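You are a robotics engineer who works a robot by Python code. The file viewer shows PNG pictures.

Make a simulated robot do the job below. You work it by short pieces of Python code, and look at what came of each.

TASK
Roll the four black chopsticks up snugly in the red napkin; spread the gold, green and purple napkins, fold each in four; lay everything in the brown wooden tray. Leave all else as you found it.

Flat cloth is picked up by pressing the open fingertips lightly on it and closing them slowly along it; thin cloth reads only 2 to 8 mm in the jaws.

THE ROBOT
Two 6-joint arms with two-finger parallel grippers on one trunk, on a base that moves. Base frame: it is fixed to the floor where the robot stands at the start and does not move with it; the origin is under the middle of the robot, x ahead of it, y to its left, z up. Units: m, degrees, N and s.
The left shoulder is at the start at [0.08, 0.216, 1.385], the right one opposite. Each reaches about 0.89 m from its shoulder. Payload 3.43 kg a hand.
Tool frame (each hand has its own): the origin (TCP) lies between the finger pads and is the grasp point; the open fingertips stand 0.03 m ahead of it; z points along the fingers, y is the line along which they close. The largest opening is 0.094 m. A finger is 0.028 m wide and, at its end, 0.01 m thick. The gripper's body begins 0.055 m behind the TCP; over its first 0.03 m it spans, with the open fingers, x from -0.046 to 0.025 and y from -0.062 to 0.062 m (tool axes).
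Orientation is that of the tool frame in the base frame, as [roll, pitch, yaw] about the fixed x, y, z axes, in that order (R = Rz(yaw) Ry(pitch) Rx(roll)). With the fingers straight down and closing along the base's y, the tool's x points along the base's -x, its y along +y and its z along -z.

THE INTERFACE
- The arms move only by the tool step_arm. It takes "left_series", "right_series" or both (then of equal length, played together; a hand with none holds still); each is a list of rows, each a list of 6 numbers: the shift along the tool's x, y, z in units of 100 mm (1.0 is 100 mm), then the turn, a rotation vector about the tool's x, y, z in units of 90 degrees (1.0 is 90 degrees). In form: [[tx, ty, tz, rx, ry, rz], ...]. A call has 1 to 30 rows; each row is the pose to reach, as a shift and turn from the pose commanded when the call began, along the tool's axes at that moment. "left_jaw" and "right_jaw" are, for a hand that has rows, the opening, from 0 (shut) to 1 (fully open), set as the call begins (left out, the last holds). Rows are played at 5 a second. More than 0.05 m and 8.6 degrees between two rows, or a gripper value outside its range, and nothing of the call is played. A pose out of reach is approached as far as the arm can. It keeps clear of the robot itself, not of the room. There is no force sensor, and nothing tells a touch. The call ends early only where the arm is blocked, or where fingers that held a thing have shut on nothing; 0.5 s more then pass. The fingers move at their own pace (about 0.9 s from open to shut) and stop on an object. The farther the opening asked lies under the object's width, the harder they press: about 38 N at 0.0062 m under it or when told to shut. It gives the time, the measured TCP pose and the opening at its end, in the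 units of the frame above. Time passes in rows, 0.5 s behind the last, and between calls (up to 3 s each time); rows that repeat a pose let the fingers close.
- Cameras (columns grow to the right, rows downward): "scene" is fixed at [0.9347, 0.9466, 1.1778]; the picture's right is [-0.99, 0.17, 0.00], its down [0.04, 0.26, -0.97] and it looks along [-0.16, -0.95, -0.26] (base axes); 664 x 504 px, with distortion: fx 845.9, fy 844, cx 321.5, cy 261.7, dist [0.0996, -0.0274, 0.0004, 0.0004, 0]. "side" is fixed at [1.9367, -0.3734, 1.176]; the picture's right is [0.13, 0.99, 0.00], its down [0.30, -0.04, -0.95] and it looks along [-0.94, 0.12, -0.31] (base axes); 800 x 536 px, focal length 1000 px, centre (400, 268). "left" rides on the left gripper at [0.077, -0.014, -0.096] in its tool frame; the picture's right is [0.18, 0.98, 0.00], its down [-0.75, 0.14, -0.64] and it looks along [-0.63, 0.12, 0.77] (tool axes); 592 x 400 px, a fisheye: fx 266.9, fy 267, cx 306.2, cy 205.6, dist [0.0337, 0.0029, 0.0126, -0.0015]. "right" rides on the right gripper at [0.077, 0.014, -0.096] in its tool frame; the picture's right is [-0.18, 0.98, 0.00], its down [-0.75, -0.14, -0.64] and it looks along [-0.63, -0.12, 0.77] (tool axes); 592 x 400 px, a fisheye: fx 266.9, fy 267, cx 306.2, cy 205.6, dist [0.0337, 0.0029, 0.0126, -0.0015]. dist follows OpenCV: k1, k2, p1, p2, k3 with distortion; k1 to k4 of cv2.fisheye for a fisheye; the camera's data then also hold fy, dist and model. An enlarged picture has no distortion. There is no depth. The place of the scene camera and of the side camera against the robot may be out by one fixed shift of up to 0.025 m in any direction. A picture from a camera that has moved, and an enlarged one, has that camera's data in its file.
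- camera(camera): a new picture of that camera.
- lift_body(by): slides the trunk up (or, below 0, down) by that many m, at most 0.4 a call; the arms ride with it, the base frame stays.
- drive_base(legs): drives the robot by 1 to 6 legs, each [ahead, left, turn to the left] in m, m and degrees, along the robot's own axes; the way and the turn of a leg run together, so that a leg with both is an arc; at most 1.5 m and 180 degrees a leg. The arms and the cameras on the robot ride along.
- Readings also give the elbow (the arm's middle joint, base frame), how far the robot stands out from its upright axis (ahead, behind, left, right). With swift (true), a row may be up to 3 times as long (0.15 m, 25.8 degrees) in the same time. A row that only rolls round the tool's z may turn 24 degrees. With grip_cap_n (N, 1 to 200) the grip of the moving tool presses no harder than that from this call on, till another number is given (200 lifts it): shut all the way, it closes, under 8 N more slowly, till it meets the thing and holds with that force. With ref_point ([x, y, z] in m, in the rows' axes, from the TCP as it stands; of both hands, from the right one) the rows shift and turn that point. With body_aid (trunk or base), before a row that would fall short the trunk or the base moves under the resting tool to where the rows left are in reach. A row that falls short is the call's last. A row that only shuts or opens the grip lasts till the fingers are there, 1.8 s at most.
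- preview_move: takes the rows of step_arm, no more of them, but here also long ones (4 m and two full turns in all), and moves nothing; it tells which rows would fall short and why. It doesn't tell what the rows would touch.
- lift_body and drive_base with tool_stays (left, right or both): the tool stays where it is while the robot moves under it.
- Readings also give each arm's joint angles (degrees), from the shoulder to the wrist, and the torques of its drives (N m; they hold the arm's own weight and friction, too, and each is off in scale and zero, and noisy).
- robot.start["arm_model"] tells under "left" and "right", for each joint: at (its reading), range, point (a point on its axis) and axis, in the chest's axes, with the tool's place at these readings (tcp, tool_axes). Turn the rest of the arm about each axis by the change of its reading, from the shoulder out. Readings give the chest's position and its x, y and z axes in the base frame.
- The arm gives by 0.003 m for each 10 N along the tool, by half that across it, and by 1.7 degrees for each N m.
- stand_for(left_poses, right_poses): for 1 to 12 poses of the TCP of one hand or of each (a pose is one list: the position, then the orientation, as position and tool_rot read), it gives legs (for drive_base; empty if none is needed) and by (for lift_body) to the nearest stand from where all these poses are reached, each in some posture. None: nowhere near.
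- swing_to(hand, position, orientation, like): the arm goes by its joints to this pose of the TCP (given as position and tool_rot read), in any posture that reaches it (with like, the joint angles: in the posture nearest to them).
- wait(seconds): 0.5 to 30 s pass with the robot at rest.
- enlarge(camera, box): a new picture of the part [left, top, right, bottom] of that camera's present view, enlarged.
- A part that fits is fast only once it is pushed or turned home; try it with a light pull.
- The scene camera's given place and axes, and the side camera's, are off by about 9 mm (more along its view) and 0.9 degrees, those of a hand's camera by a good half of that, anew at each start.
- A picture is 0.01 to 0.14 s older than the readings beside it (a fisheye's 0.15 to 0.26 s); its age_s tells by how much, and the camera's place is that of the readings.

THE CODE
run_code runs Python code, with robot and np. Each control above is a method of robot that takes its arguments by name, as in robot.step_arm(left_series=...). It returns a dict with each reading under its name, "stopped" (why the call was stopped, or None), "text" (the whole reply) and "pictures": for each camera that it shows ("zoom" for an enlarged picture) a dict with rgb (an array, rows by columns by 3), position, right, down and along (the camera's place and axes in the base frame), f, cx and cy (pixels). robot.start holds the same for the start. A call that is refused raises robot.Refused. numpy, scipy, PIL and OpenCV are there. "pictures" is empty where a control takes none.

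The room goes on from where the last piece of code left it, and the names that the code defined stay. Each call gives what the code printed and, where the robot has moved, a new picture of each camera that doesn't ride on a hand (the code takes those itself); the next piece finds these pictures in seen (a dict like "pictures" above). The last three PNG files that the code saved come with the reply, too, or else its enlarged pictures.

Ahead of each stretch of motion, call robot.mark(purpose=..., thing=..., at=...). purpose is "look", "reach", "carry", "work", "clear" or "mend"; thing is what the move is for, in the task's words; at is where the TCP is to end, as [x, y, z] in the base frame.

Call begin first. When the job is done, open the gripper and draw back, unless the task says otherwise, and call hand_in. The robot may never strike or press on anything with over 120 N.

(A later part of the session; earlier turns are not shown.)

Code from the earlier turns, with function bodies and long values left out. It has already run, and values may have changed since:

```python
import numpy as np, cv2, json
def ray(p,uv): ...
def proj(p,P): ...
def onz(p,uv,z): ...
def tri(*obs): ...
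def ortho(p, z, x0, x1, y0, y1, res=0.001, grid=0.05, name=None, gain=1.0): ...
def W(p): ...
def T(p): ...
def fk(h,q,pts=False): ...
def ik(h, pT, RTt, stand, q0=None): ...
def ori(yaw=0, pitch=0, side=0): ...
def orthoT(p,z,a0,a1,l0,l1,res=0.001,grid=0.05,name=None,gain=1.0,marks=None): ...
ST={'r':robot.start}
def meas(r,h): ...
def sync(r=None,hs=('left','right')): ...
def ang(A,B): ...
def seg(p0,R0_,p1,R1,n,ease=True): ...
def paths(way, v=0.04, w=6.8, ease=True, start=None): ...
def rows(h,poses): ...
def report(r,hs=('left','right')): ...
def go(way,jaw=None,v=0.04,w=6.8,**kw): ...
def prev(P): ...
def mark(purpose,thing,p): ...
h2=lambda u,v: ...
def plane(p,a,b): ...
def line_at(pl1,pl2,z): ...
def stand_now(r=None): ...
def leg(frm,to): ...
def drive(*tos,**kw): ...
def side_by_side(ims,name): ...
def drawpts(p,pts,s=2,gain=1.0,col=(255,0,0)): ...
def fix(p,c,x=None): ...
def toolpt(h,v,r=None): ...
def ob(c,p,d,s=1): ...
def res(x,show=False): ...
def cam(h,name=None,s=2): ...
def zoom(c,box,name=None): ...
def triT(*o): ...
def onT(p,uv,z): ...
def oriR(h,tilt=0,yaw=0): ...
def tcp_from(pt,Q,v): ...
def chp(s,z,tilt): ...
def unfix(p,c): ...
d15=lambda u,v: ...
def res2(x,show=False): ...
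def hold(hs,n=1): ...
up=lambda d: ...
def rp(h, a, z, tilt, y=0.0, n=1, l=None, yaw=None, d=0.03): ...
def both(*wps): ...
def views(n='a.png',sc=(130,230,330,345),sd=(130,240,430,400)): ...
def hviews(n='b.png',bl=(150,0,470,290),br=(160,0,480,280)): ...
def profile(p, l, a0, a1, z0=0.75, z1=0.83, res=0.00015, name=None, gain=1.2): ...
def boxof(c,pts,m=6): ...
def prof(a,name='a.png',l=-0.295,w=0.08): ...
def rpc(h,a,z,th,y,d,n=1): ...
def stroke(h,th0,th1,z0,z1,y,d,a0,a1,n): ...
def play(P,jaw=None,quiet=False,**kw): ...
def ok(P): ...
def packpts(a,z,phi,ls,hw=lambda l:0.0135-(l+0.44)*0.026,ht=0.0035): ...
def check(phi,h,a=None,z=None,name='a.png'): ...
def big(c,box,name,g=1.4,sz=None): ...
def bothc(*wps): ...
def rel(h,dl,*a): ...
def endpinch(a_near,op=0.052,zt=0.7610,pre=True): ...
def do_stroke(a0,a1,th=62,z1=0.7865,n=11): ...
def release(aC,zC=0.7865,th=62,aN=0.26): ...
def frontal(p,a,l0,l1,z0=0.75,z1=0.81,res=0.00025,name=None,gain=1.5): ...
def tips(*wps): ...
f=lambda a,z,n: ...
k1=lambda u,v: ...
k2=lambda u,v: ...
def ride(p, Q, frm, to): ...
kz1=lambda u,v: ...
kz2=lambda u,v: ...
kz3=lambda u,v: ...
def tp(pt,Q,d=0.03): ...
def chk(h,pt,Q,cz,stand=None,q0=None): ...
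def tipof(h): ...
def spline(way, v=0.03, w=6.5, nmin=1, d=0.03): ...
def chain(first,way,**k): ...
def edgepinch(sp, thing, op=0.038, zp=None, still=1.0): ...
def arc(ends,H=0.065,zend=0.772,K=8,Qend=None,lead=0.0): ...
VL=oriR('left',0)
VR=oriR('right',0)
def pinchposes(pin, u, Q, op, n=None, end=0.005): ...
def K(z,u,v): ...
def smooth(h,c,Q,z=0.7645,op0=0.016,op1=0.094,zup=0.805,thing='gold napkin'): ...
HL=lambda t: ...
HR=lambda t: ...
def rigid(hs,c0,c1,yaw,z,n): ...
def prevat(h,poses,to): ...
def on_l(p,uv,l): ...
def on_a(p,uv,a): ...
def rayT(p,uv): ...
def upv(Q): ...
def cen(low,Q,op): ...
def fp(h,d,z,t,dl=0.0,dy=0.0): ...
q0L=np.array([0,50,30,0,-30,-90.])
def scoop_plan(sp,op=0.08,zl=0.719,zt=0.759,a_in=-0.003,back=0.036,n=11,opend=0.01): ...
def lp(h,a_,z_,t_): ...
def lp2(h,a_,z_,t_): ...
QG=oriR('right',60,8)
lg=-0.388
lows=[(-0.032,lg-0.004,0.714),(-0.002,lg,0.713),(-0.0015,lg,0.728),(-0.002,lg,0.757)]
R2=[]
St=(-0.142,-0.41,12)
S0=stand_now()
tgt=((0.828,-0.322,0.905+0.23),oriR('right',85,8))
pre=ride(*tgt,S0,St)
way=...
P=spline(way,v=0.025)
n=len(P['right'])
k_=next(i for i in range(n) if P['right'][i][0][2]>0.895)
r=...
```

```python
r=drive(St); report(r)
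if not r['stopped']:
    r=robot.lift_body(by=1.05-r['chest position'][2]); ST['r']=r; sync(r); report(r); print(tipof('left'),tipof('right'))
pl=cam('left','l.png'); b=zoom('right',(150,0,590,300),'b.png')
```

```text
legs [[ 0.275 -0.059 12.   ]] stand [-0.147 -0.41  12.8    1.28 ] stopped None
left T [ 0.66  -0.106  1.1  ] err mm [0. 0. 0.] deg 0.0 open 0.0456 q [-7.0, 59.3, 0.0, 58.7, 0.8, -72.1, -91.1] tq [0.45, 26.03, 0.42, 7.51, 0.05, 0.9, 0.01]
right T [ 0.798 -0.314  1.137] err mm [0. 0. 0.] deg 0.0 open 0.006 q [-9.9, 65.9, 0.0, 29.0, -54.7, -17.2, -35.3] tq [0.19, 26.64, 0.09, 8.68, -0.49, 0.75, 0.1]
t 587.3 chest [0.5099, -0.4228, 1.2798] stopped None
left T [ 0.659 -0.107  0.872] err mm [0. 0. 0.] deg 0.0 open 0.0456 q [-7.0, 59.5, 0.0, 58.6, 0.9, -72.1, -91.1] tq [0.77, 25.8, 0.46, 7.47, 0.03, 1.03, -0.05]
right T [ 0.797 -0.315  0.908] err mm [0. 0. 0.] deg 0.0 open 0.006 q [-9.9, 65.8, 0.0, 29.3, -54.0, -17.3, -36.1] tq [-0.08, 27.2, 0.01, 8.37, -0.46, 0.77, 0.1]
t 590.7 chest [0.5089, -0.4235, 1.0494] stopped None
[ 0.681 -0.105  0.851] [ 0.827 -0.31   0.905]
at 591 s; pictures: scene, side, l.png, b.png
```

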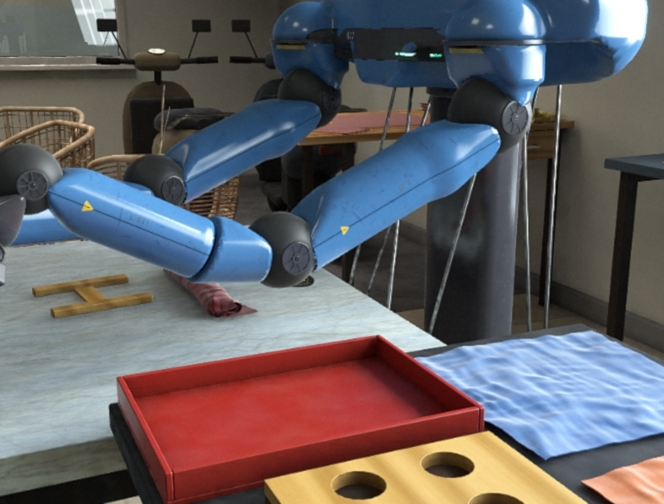

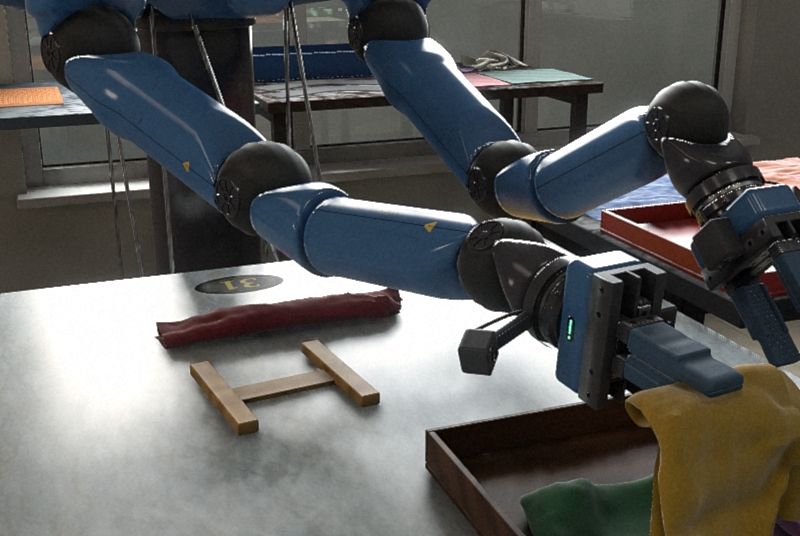

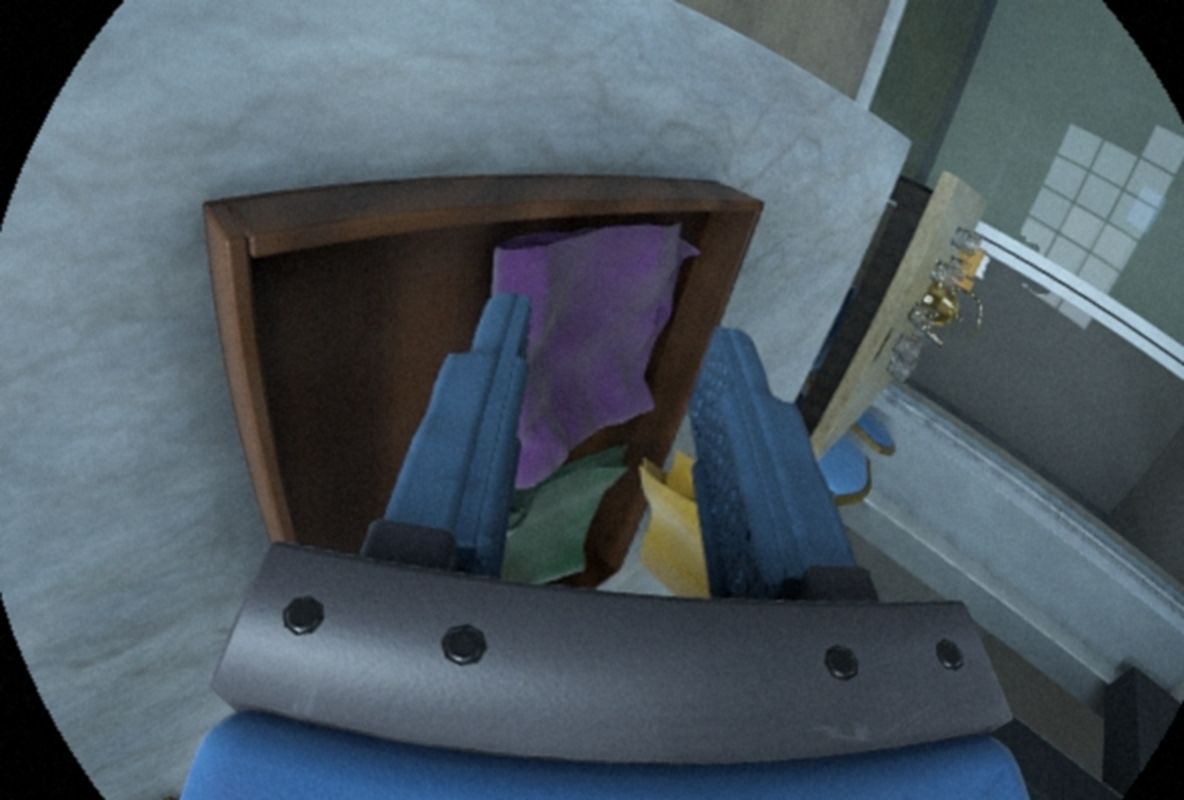

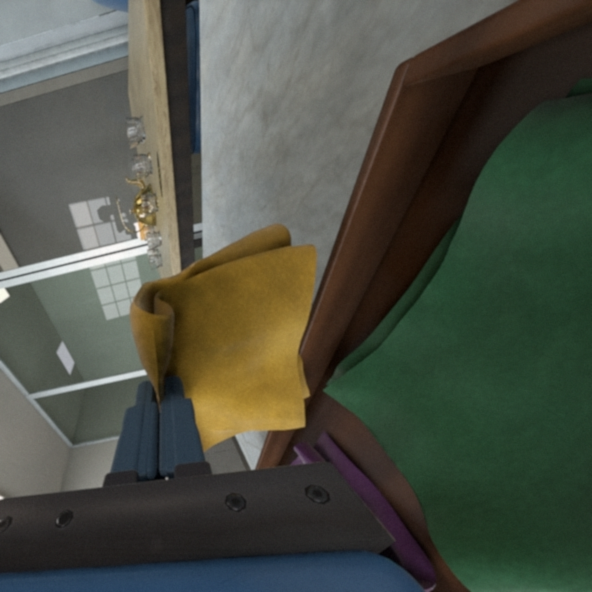

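```python
for uv in ((305,427),(310,397)): print(uv,triT((pl,(643/2,461/2)),(b,uv)),triT((pl,(677/2,453/2)),(b,uv)))
print('right corners',on_l(b,(315,246),-0.362),on_l(b,(285,226),-0.365))
print('rim',onT(b,(402,68),0.793),onT(b,(305,350),0.793),onT(pl,(762/2,203/2),0.793))
print('green far corners',onT(b,(328,390),0.778),onT(b,(540,105),0.785))
```

```text
(305, 427) (array([ 0.819, -0.256,  0.796]), [0.0014, 0.0014]) (array([ 0.828, -0.248,  0.801]), [0.0122, 0.0122])
(310, 397) (array([ 0.837, -0.272,  0.787]), [0.0013, 0.0013]) (array([ 0.847, -0.264,  0.792]), [0.0129, 0.0129])
right corners [ 0.888 -0.362  0.784] [ 0.973 -0.365  0.762]
rim [[ 0.856 -0.416  0.793]] [[ 0.852 -0.307  0.793]] [[ 0.862 -0.084  0.793]]
green far corners [[ 0.831 -0.281  0.778]] [[ 0.809 -0.398  0.785]]
at 591 s; pictures: none, as the robot has not moved
```

```python
LL={'right':(-0.331,8)}
wp=[(0.812,0.897,84),(0.803,0.872,80),(0.775,0.846,69),(0.745,0.823,55),(0.724,0.808,45)]
P=spline({'right':[lp('right',*w_) for w_ in wp]},v=0.012,w=4); ok(P); r=play(P)
pl=cam('left'); a=zoom('left',(180,130,400,320)); b=zoom('right',(110,0,510,280)); side_by_side([a['rgb'],b['rgb']],'b.png')
z=big('side',(480,330,800,536),'a.png',g=1.6)
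```

```text
right T [ 0.703 -0.334  0.829] err mm [ 0.  -0.1 -0. ] deg 0.1 open 0.0056 q [-10.4, 56.7, 0.0, 57.0, -11.1, -70.1, -75.4] tq [0.36, 25.2, -0.02, 7.61, -0.23, 0.85, 0.02]
t 594.9 chest [0.509, -0.4235, 1.0494] stopped None
at 596 s; pictures: scene, side, b.png, a.png
```

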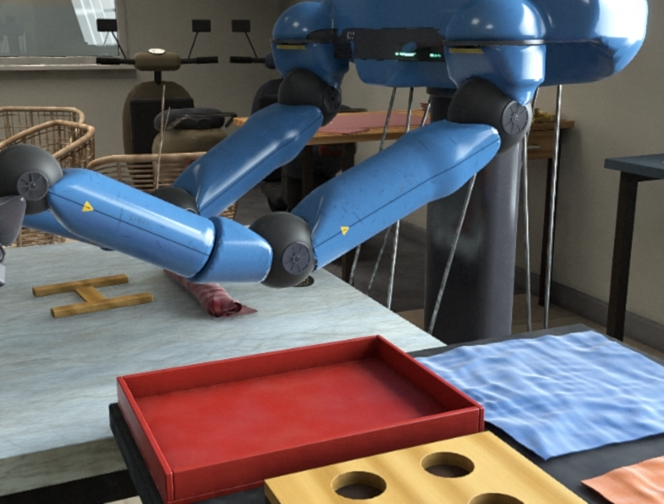

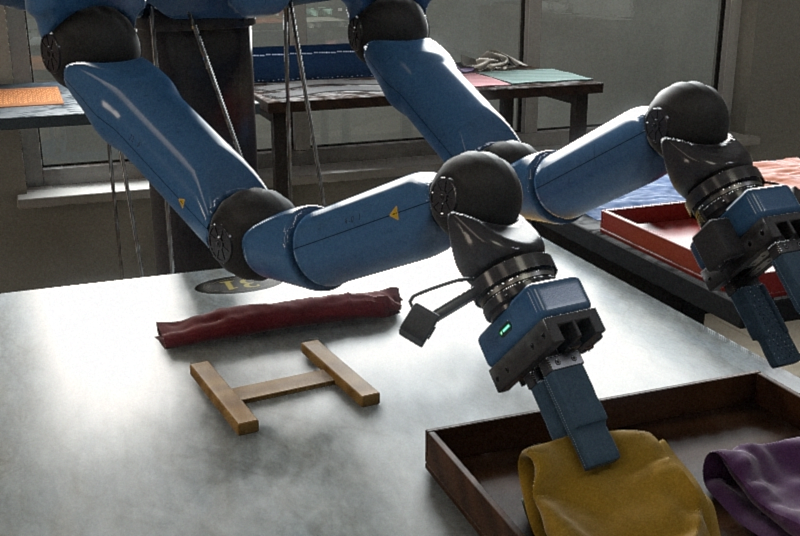

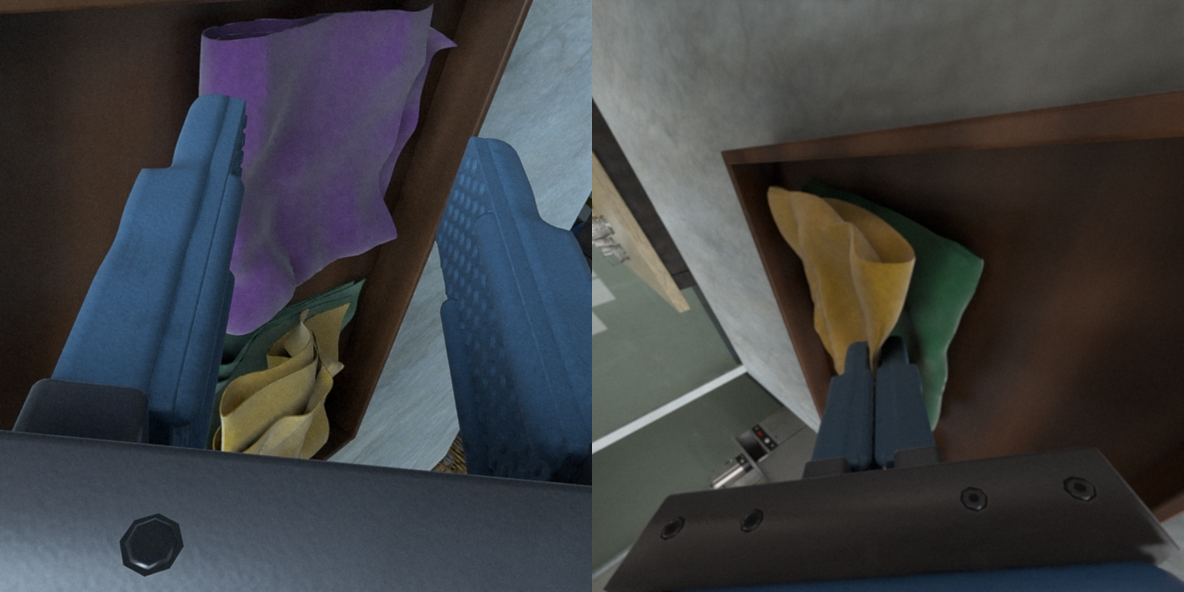

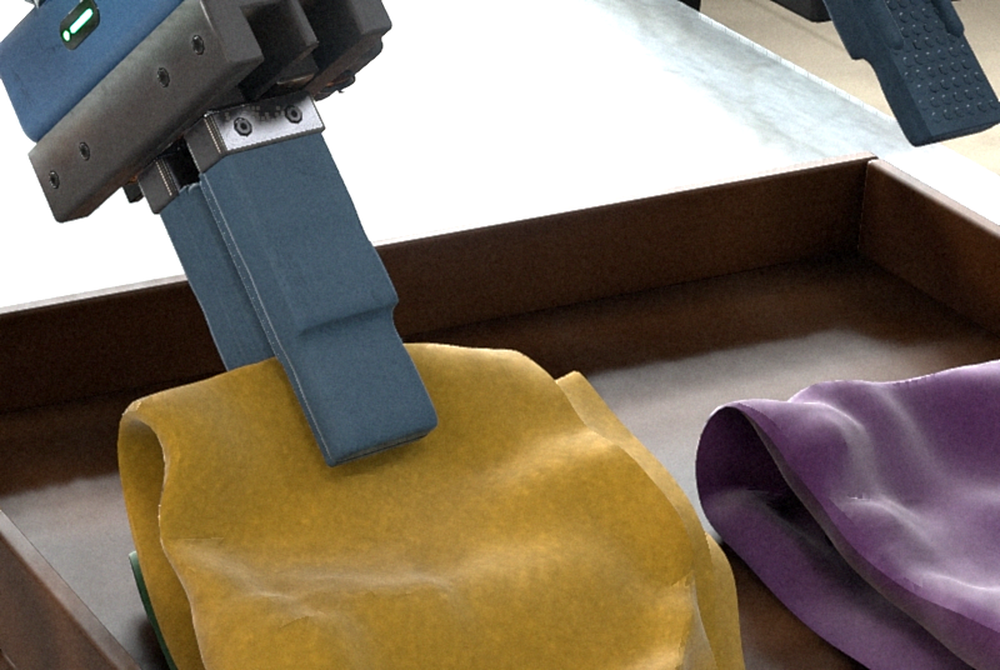

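```python
z=big('left',(245,205,335,290),'a.png',g=1.6)
z2=big('right',(215,70,395,220),'b.png',g=1.8)
```

```text
at 600 s; pictures: a.png, b.png
```

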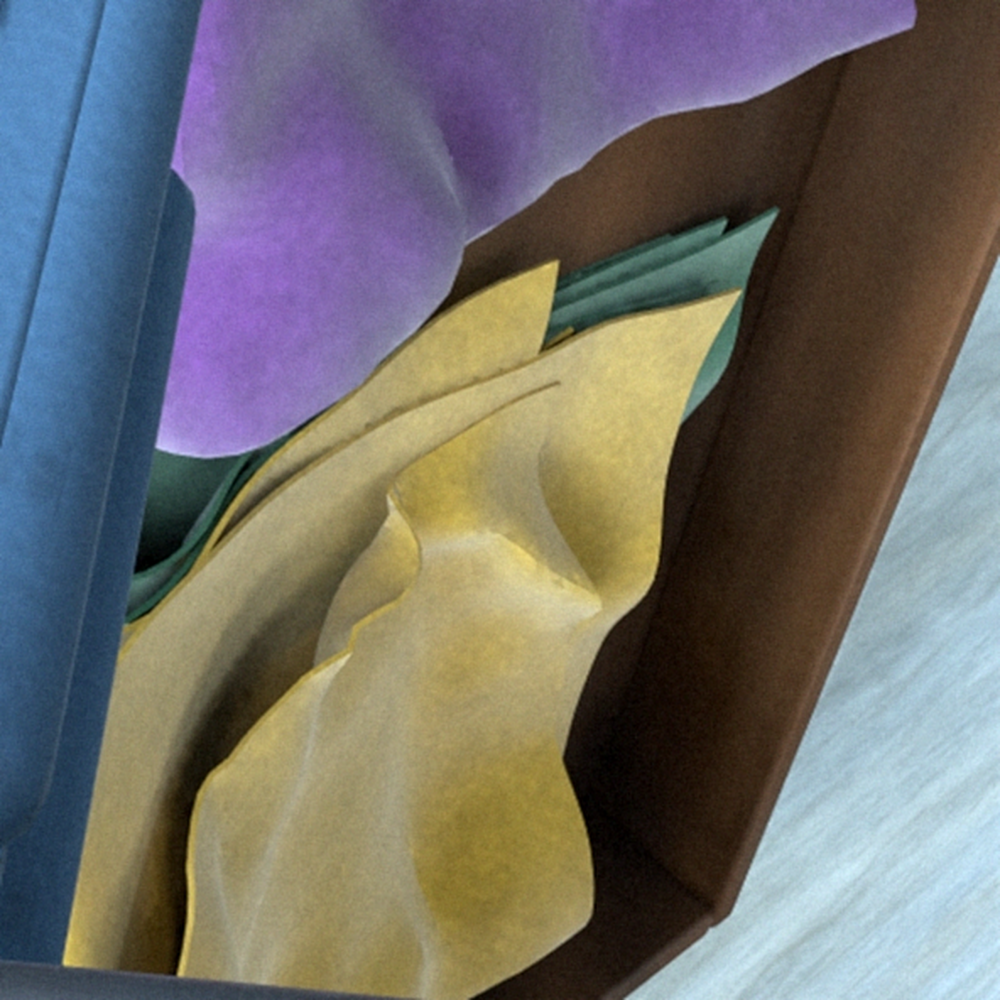

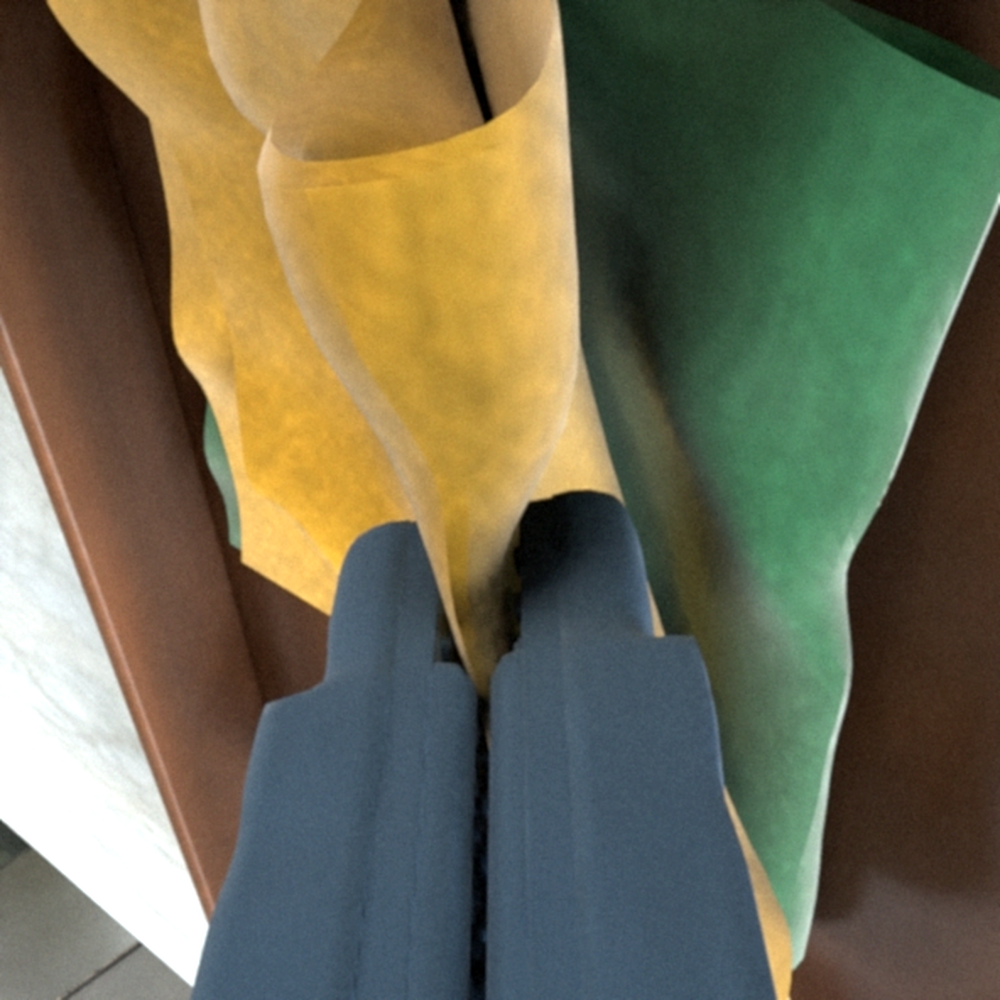

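```python
for nm,uv,zz in (('3rd',(557,262),0.776),('4th',(572,329),0.776),('2nd',(740,290),0.78),('top',(560,383),0.785),('green top',(778,209),0.775),('green low',(727,219),0.768)):
    print(nm,onT(*K(z,*uv),zz))
print(triT(K(z,740,290),K(z2,243,563)),triT(K(z,778,209),K(z2,240,548)))
z3=big('side',(640,420,800,536),'a.png',g=1.8)
```

```text
3rd [[ 0.788 -0.25   0.776]]
4th [[ 0.795 -0.264  0.776]]
2nd [[ 0.824 -0.269  0.78 ]]
top [[ 0.782 -0.259  0.785]]
green top [[ 0.835 -0.264  0.775]]
green low [[ 0.835 -0.271  0.768]]
(array([ 0.833, -0.278,  0.775]), [0.0004, 0.0004]) (array([ 0.845, -0.273,  0.769]), [0.0004, 0.0004])
at 603 s; pictures: a.png
```

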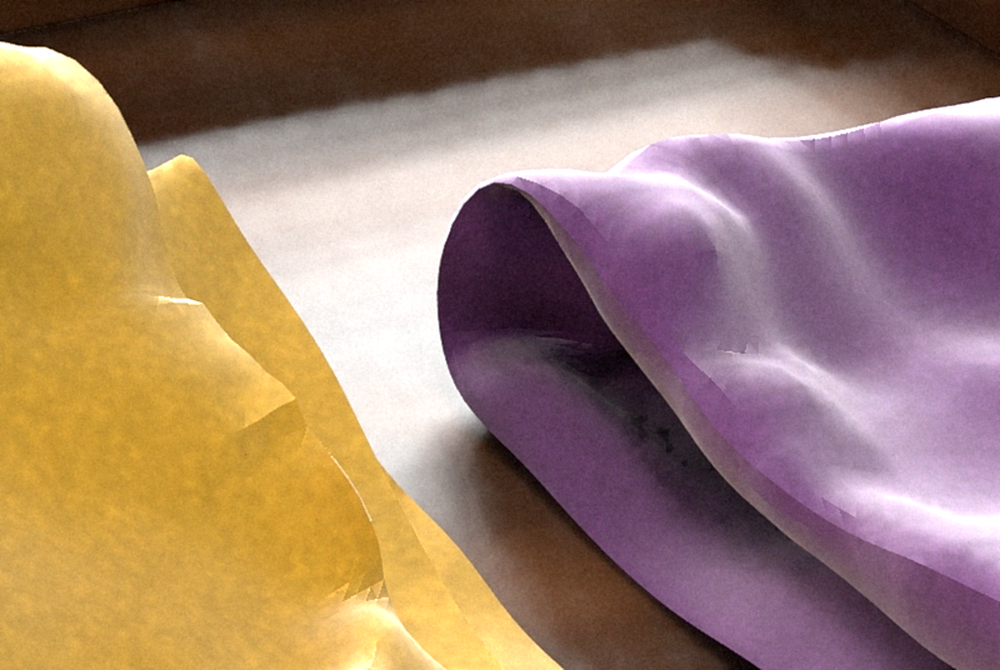

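```python
mark('clear','gold napkin',tp((0.69,-0.335,0.87),oriR('right',45,8)))
P=paths({'right':[(tp(*lp('right',0.73,0.809,43)),lp('right',0.73,0.809,43)[1],2)]}); play(P,quiet=True)
play(hold(('right',),2),{'right':0.038},quiet=True)
def lp2(h,a_,z_,t_):
    p,Q=lp(h,a_,z_,t_); return ((p[0],p[1]+(a_-0.73)*np.tan(np.radians(LL[h][1])),p[2]),Q)
P=spline({'right':[lp2('right',0.70,0.812,39),lp2('right',0.688,0.826,39),lp2('right',0.70,0.87,47)]},v=0.012); ok(P)
r=play(P)
a=zoom('left',(180,130,400,320)); b=zoom('right',(150,0,550,280)); side_by_side([a['rgb'],b['rgb']],'b.png')
z=big('side',(480,330,800,536),'a.png',g=1.6)
```

```text
right T [ 0.679 -0.338  0.89 ] err mm [ 0.3 -0.1 -0.6] deg 0.2 open 0.0376 q [-11.0, 55.6, 0.0, 70.0, -11.5, -79.9, -77.3] tq [0.52, 24.2, -0.09, 7.77, -0.41, 1.06, 0.05]
t 607.3 chest [0.509, -0.4235, 1.0494] stopped None
at 607 s; pictures: scene, side, b.png, a.png
```

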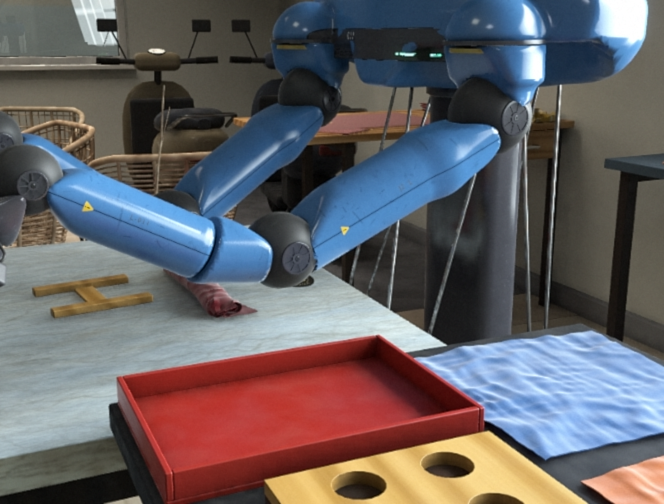

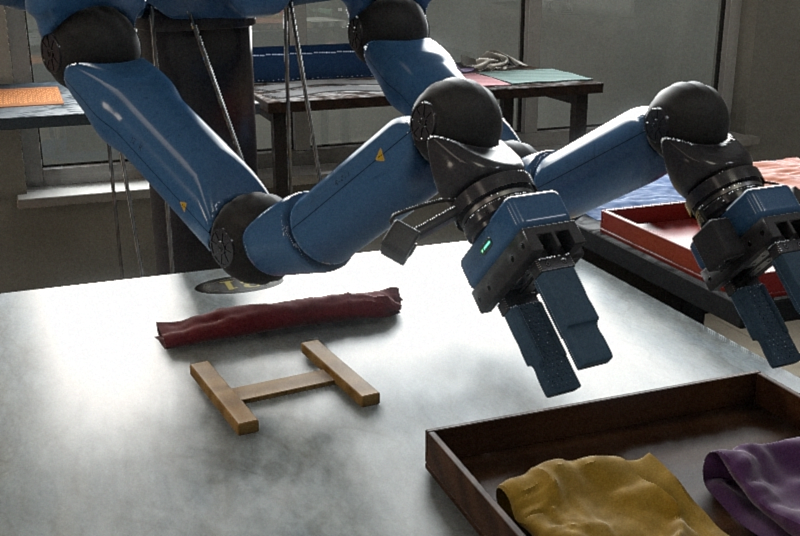

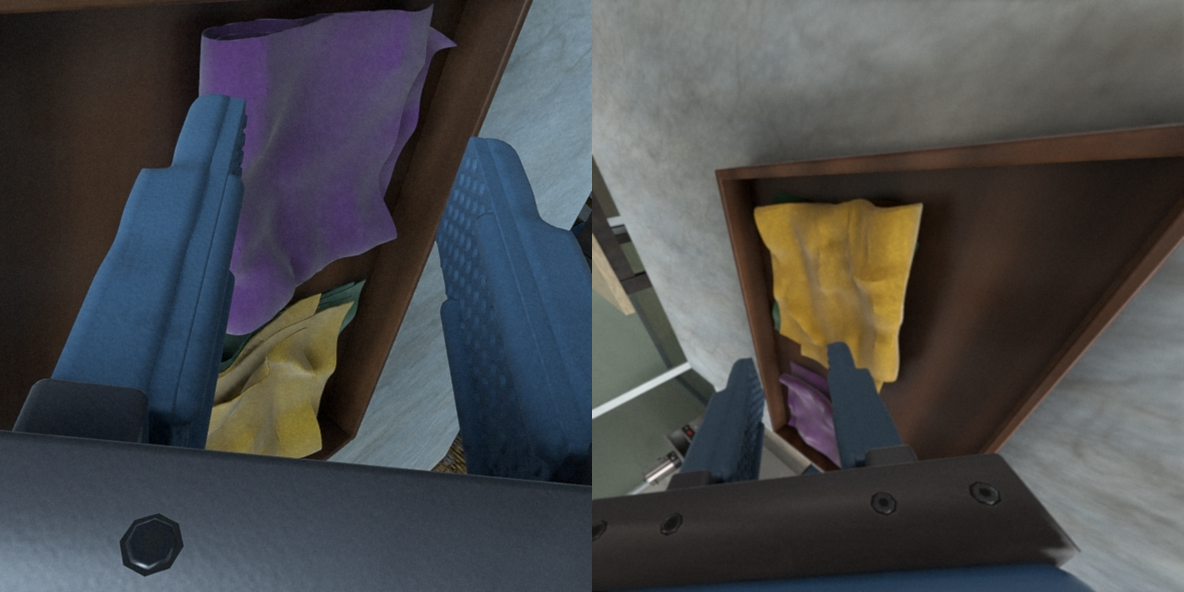

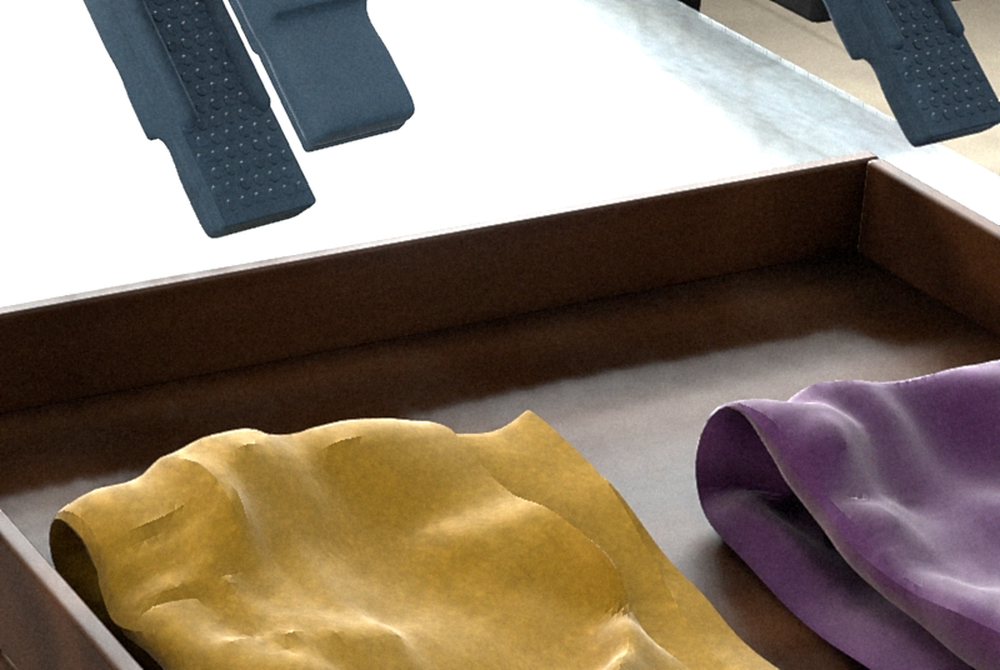

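```python
mark('reach','red napkin roll',tp((0.24,-0.564,0.762),VR))
r=robot.lift_body(by=1.37-ST['r']['chest position'][2]); ST['r']=r; sync(r)
pl=cam('left'); pr=cam('right')
A=orthoT(pl,0.78,0.58,0.90,-0.44,-0.06,res=0.0006,grid=0.05,gain=1.6); B=orthoT(pr,0.78,0.58,0.90,-0.44,-0.06,res=0.0006,grid=0.05,gain=1.8)
side_by_side([np.array(A),np.array(B)],'t.png')
def boxT(p,pts,m=6):
    uv=proj(p,W(np.array(pts,float))); return (max(0,uv[:,0].min()-m),max(0,uv[:,1].min()-m),min(592,uv[:,0].max()+m),min(400,uv[:,1].max()+m))
pts=[(a_,l_,0.78) for a_ in (0.68,0.86) for l_ in (-0.41,-0.23)]
for c,p in (('left',pl),('right',pr)):
    bx=[int(x) for x in boxT(p,pts)]; print(c,bx)
zr=zoom('right',[int(x) for x in boxT(pr,pts)]); zl=zoom('left',[int(x) for x in boxT(pl,[(a_,l_,0.78) for a_ in (0.68,0.86) for l_ in (-0.41,-0.09)])])
A=orthoT(zl,0.78,0.66,0.88,-0.42,-0.08,res=0.0004,grid=0.05,gain=1.7,name='a.png'); B=orthoT(zr,0.78,0.66,0.88,-0.42,-0.22,res=0.0003,grid=0.05,gain=1.8,name='b.png')
for S in ((-0.143,-0.41,5.5),):
  for cz in (1.08,1.12):
    for t_ in (20,25):
        print(S,cz,t_,[chk(h,(0.66,l_,0.77),oriR(h,t_),cz,S+(cz,),q0L) for h,l_ in (('left',-0.117),('right',-0.378))])
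  print([chk(h,(0.24,l_,z_),oriR(h,0),1.37,S+(1.37,),np.array([0,0,100,0,-100,-90.]))[:2] for h,l_ in (('left',-0.303),('right',-0.564)) for z_ in (0.76,0.82)])
```

```text
left [121, 112, 220, 219]
right [397, 0, 521, 119]
(-0.143, -0.41, 5.5) 1.08 20 [(array([  1.,  67.,  32.,   2., -80., -96.]), 0.0, array([ 0.26, -0.15,  0.97])), (array([-15.,  67.,  33.,  -7., -81., -69.]), 0.0, array([ 0.28, -0.49,  0.97]))]
(-0.143, -0.41, 5.5) 1.08 25 [(array([  1.,  60.,  45.,   3., -81., -96.]), 0.0, array([ 0.25, -0.15,  0.93])), (array([-16.,  60.,  45.,  -9., -82., -69.]), 0.0, array([ 0.27, -0.49,  0.93]))]
(-0.143, -0.41, 5.5) 1.12 20 [(array([  1.,  68.,  25.,   2., -72., -96.]), 0.0, array([ 0.26, -0.15,  1.02])), (array([-15.,  67.,  26.,  -7., -74., -68.]), 0.0, array([ 0.28, -0.49,  1.01]))]
(-0.143, -0.41, 5.5) 1.12 25 [(array([  1.,  59.,  41.,   3., -75., -96.]), 0.0, array([ 0.24, -0.15,  0.97])), (array([-16.,  59.,  41.,  -9., -76., -68.]), 0.0, array([ 0.26, -0.5 ,  0.97]))]
[(array([-25.,  -2.,  96.,  -0., -95., -70.]), 0.0), (array([ -25.,   -1.,  107.,   -0., -105.,  -70.]), 0.0), (array([ -5., -11., 105.,   0., -94., -79.]), 0.0), (array([  -5.,  -10.,  116.,    0., -105.,  -79.]), 0.0)]
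at 612 s; pictures: scene, side, t.png, a.png, b.png
```

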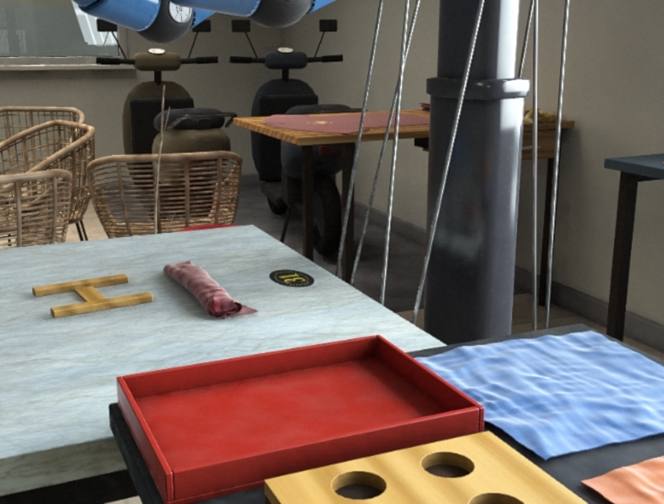

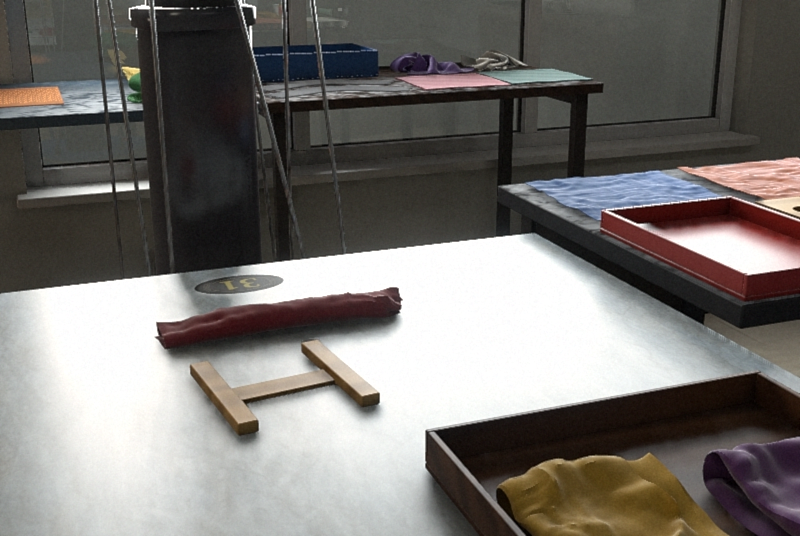

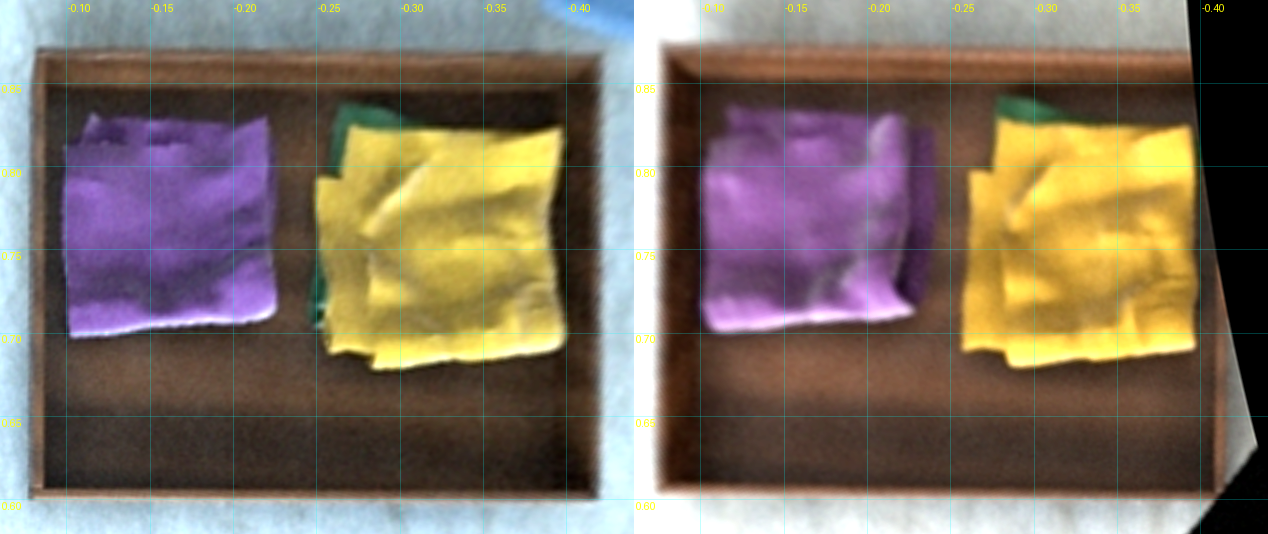

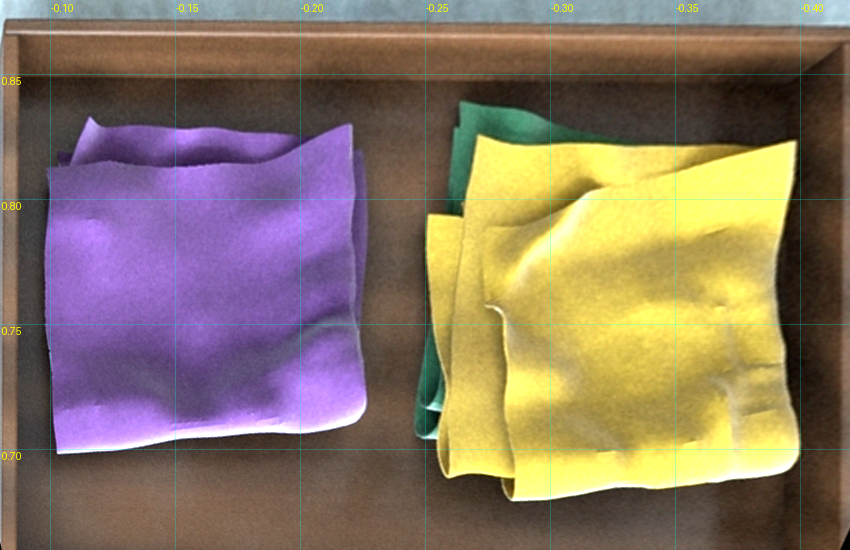

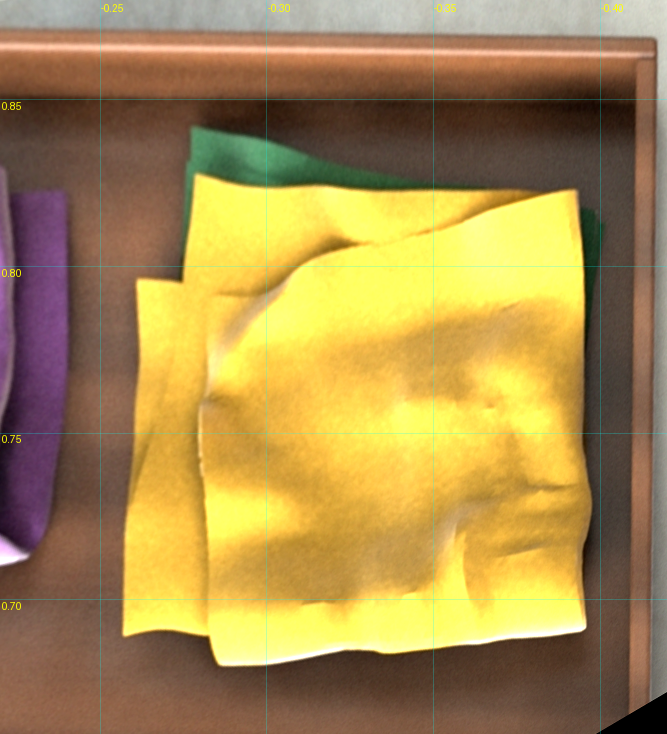

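```python
r=drive((-0.143,-0.41,5.5)); print(tipof('left'),tipof('right'))
way={'left':[((0.42,-0.27,0.96),oriR('left',20)),((0.238,-0.303,0.815),VL)],'right':[((0.42,-0.52,0.96),oriR('right',20)),((0.24,-0.564,0.815),VR)]}
P=spline(way,v=0.042); ok(P); r=play(P,{'left':0.075,'right':0.065})
pl=zoom('left',(130,0,480,300)); pr=zoom('right',(130,0,480,300))
A=orthoT(pl,0.768,0.16,0.32,-0.40,-0.24,res=0.00025,grid=0.02,gain=1.4); B=orthoT(pr,0.768,0.16,0.32,-0.62,-0.46,res=0.00025,grid=0.02,gain=1.6)
side_by_side([np.array(A),np.array(B)],'o.png')
z1=big('scene',(150,245,280,330),'a.png',g=1.3); z2=big('side',(140,265,420,365),'b.png',g=1.6)
```

```text
legs [[ 0.004 -0.001 -7.3  ]] stand [-0.138 -0.408  5.2    1.37 ] stopped None
[ 0.718 -0.216  1.17 ] [ 0.708 -0.446  1.189]
left T [ 0.237 -0.303  0.846] err mm [-1.1  0.4  1.1] deg 0.3 open 0.0748 q [-25.5, -2.4, 0.0, 107.0, 0.2, -104.7, -69.6] tq [0.28, 9.12, 0.33, 6.86, -0.03, -0.07, 0.04]
right T [ 0.24  -0.563  0.845] err mm [-0.2  1.4  0.2] deg 0.4 open 0.0648 q [-5.3, -11.0, 0.0, 115.4, -0.1, -103.9, -79.7] tq [0.36, 5.14, 0.1, 7.1, -0.12, 0.02, 0.07]
t 618.3 chest [0.513, -0.4227, 1.3704] stopped None
at 618 s; pictures: scene, side, o.png, a.png, b.png
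```

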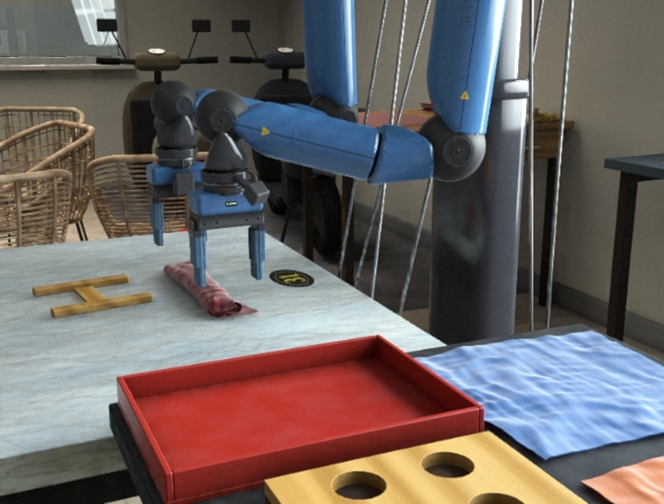

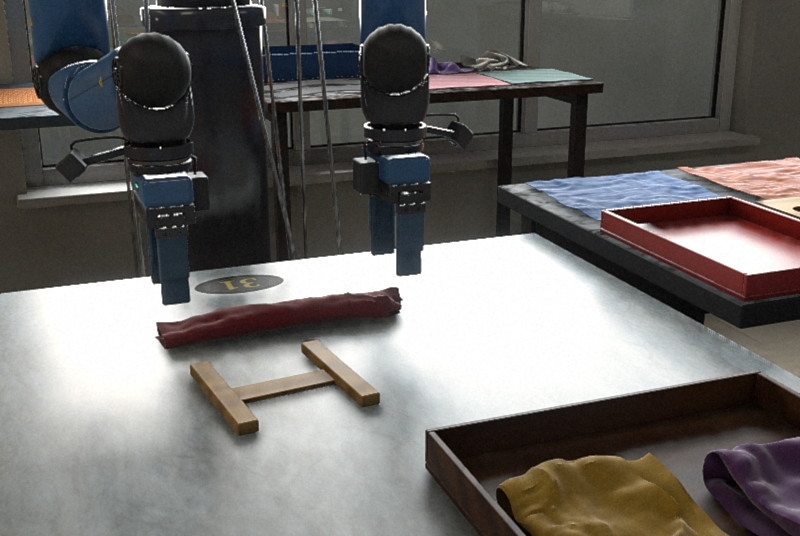

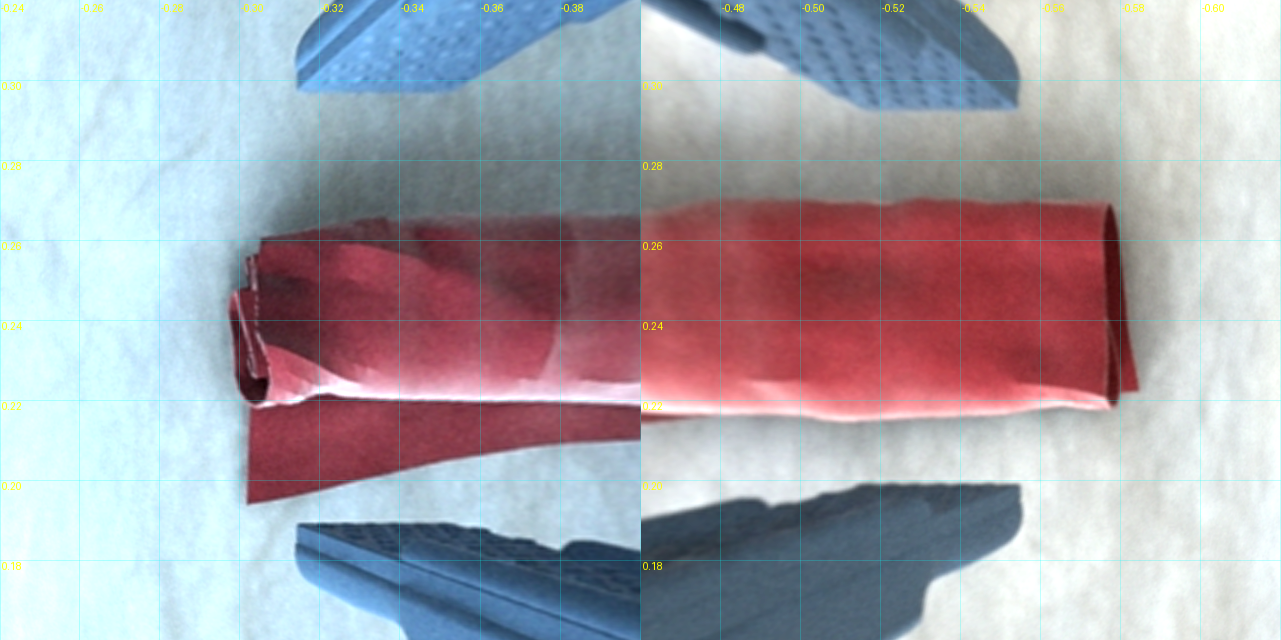

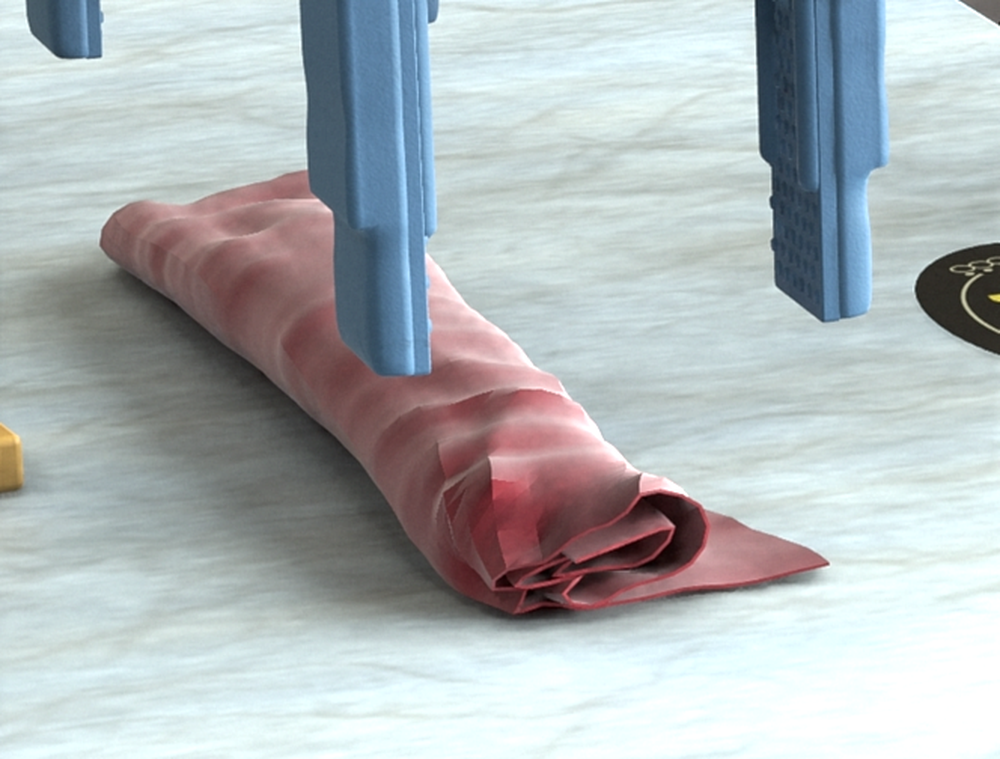

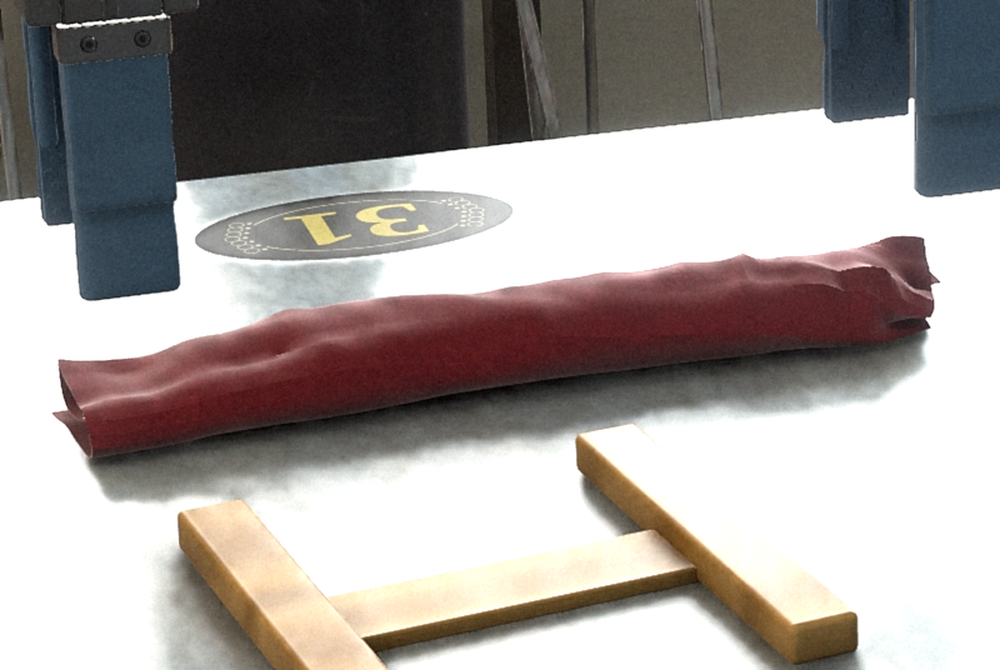

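```python
QLr=oriR('left',-4); QRr=oriR('right',-4)
gl=np.array([0.2405,-0.304]); gr=np.array([0.2435,-0.566])
P=spline({'left':[((*gl,0.785),QLr),((*gl,0.7628),QLr)],'right':[((*gr,0.785),QRr),((*gr,0.7633),QRr)]},v=0.015); ok(P)
mark('reach','red napkin roll',P['left'][-1][0]); play(P,{'left':0.064,'right':0.064},quiet=True)
P=paths({'left':[(tp((*gl,0.7628),QLr),QLr,2),(tp((*gl,0.7612),QLr),QLr,14),(tp((*gl,0.7612),QLr),QLr,5)],'right':[(tp((*gr,0.7633),QRr),QRr,2),(tp((*gr,0.7615),QRr),QRr,14),(tp((*gr,0.7615),QRr),QRr,5)]})
r=play(P,{'left':0,'right':0},grip_cap_n=7.5)
a=zoom('left',(215,90,405,260)); b=zoom('right',(205,90,395,260)); side_by_side([np.clip(a['rgb']*1.3,0,255).astype(np.uint8),np.clip(b['rgb']*1.6,0,255).astype(np.uint8)],'c.png')
z1=big('scene',(150,245,280,330),'a.png',g=1.3); z2=big('side',(140,265,420,365),'b.png',g=1.6)
```

```text
left T [ 0.242 -0.304  0.793] err mm [-0.3  0.3  2.1] deg 0.2 open 0.0124 q [-24.7, 0.1, 0.0, 94.7, 1.3, -98.5, -70.3] tq [0.16, 8.34, 0.31, 5.8, 0.2, 0.02, -0.01]
right T [ 0.245 -0.565  0.792] err mm [-0.2  1.3  0.9] deg 0.4 open 0.0116 q [-4.2, -8.3, 0.0, 103.2, 0.5, -98.6, -80.6] tq [0.04, 4.78, 0.0, 6.22, 0.06, -0.05, 0.02]
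t 628.1 chest [0.5126, -0.4227, 1.3704] stopped None
at 628 s; pictures: scene, side, c.png, a.png, b.png
```

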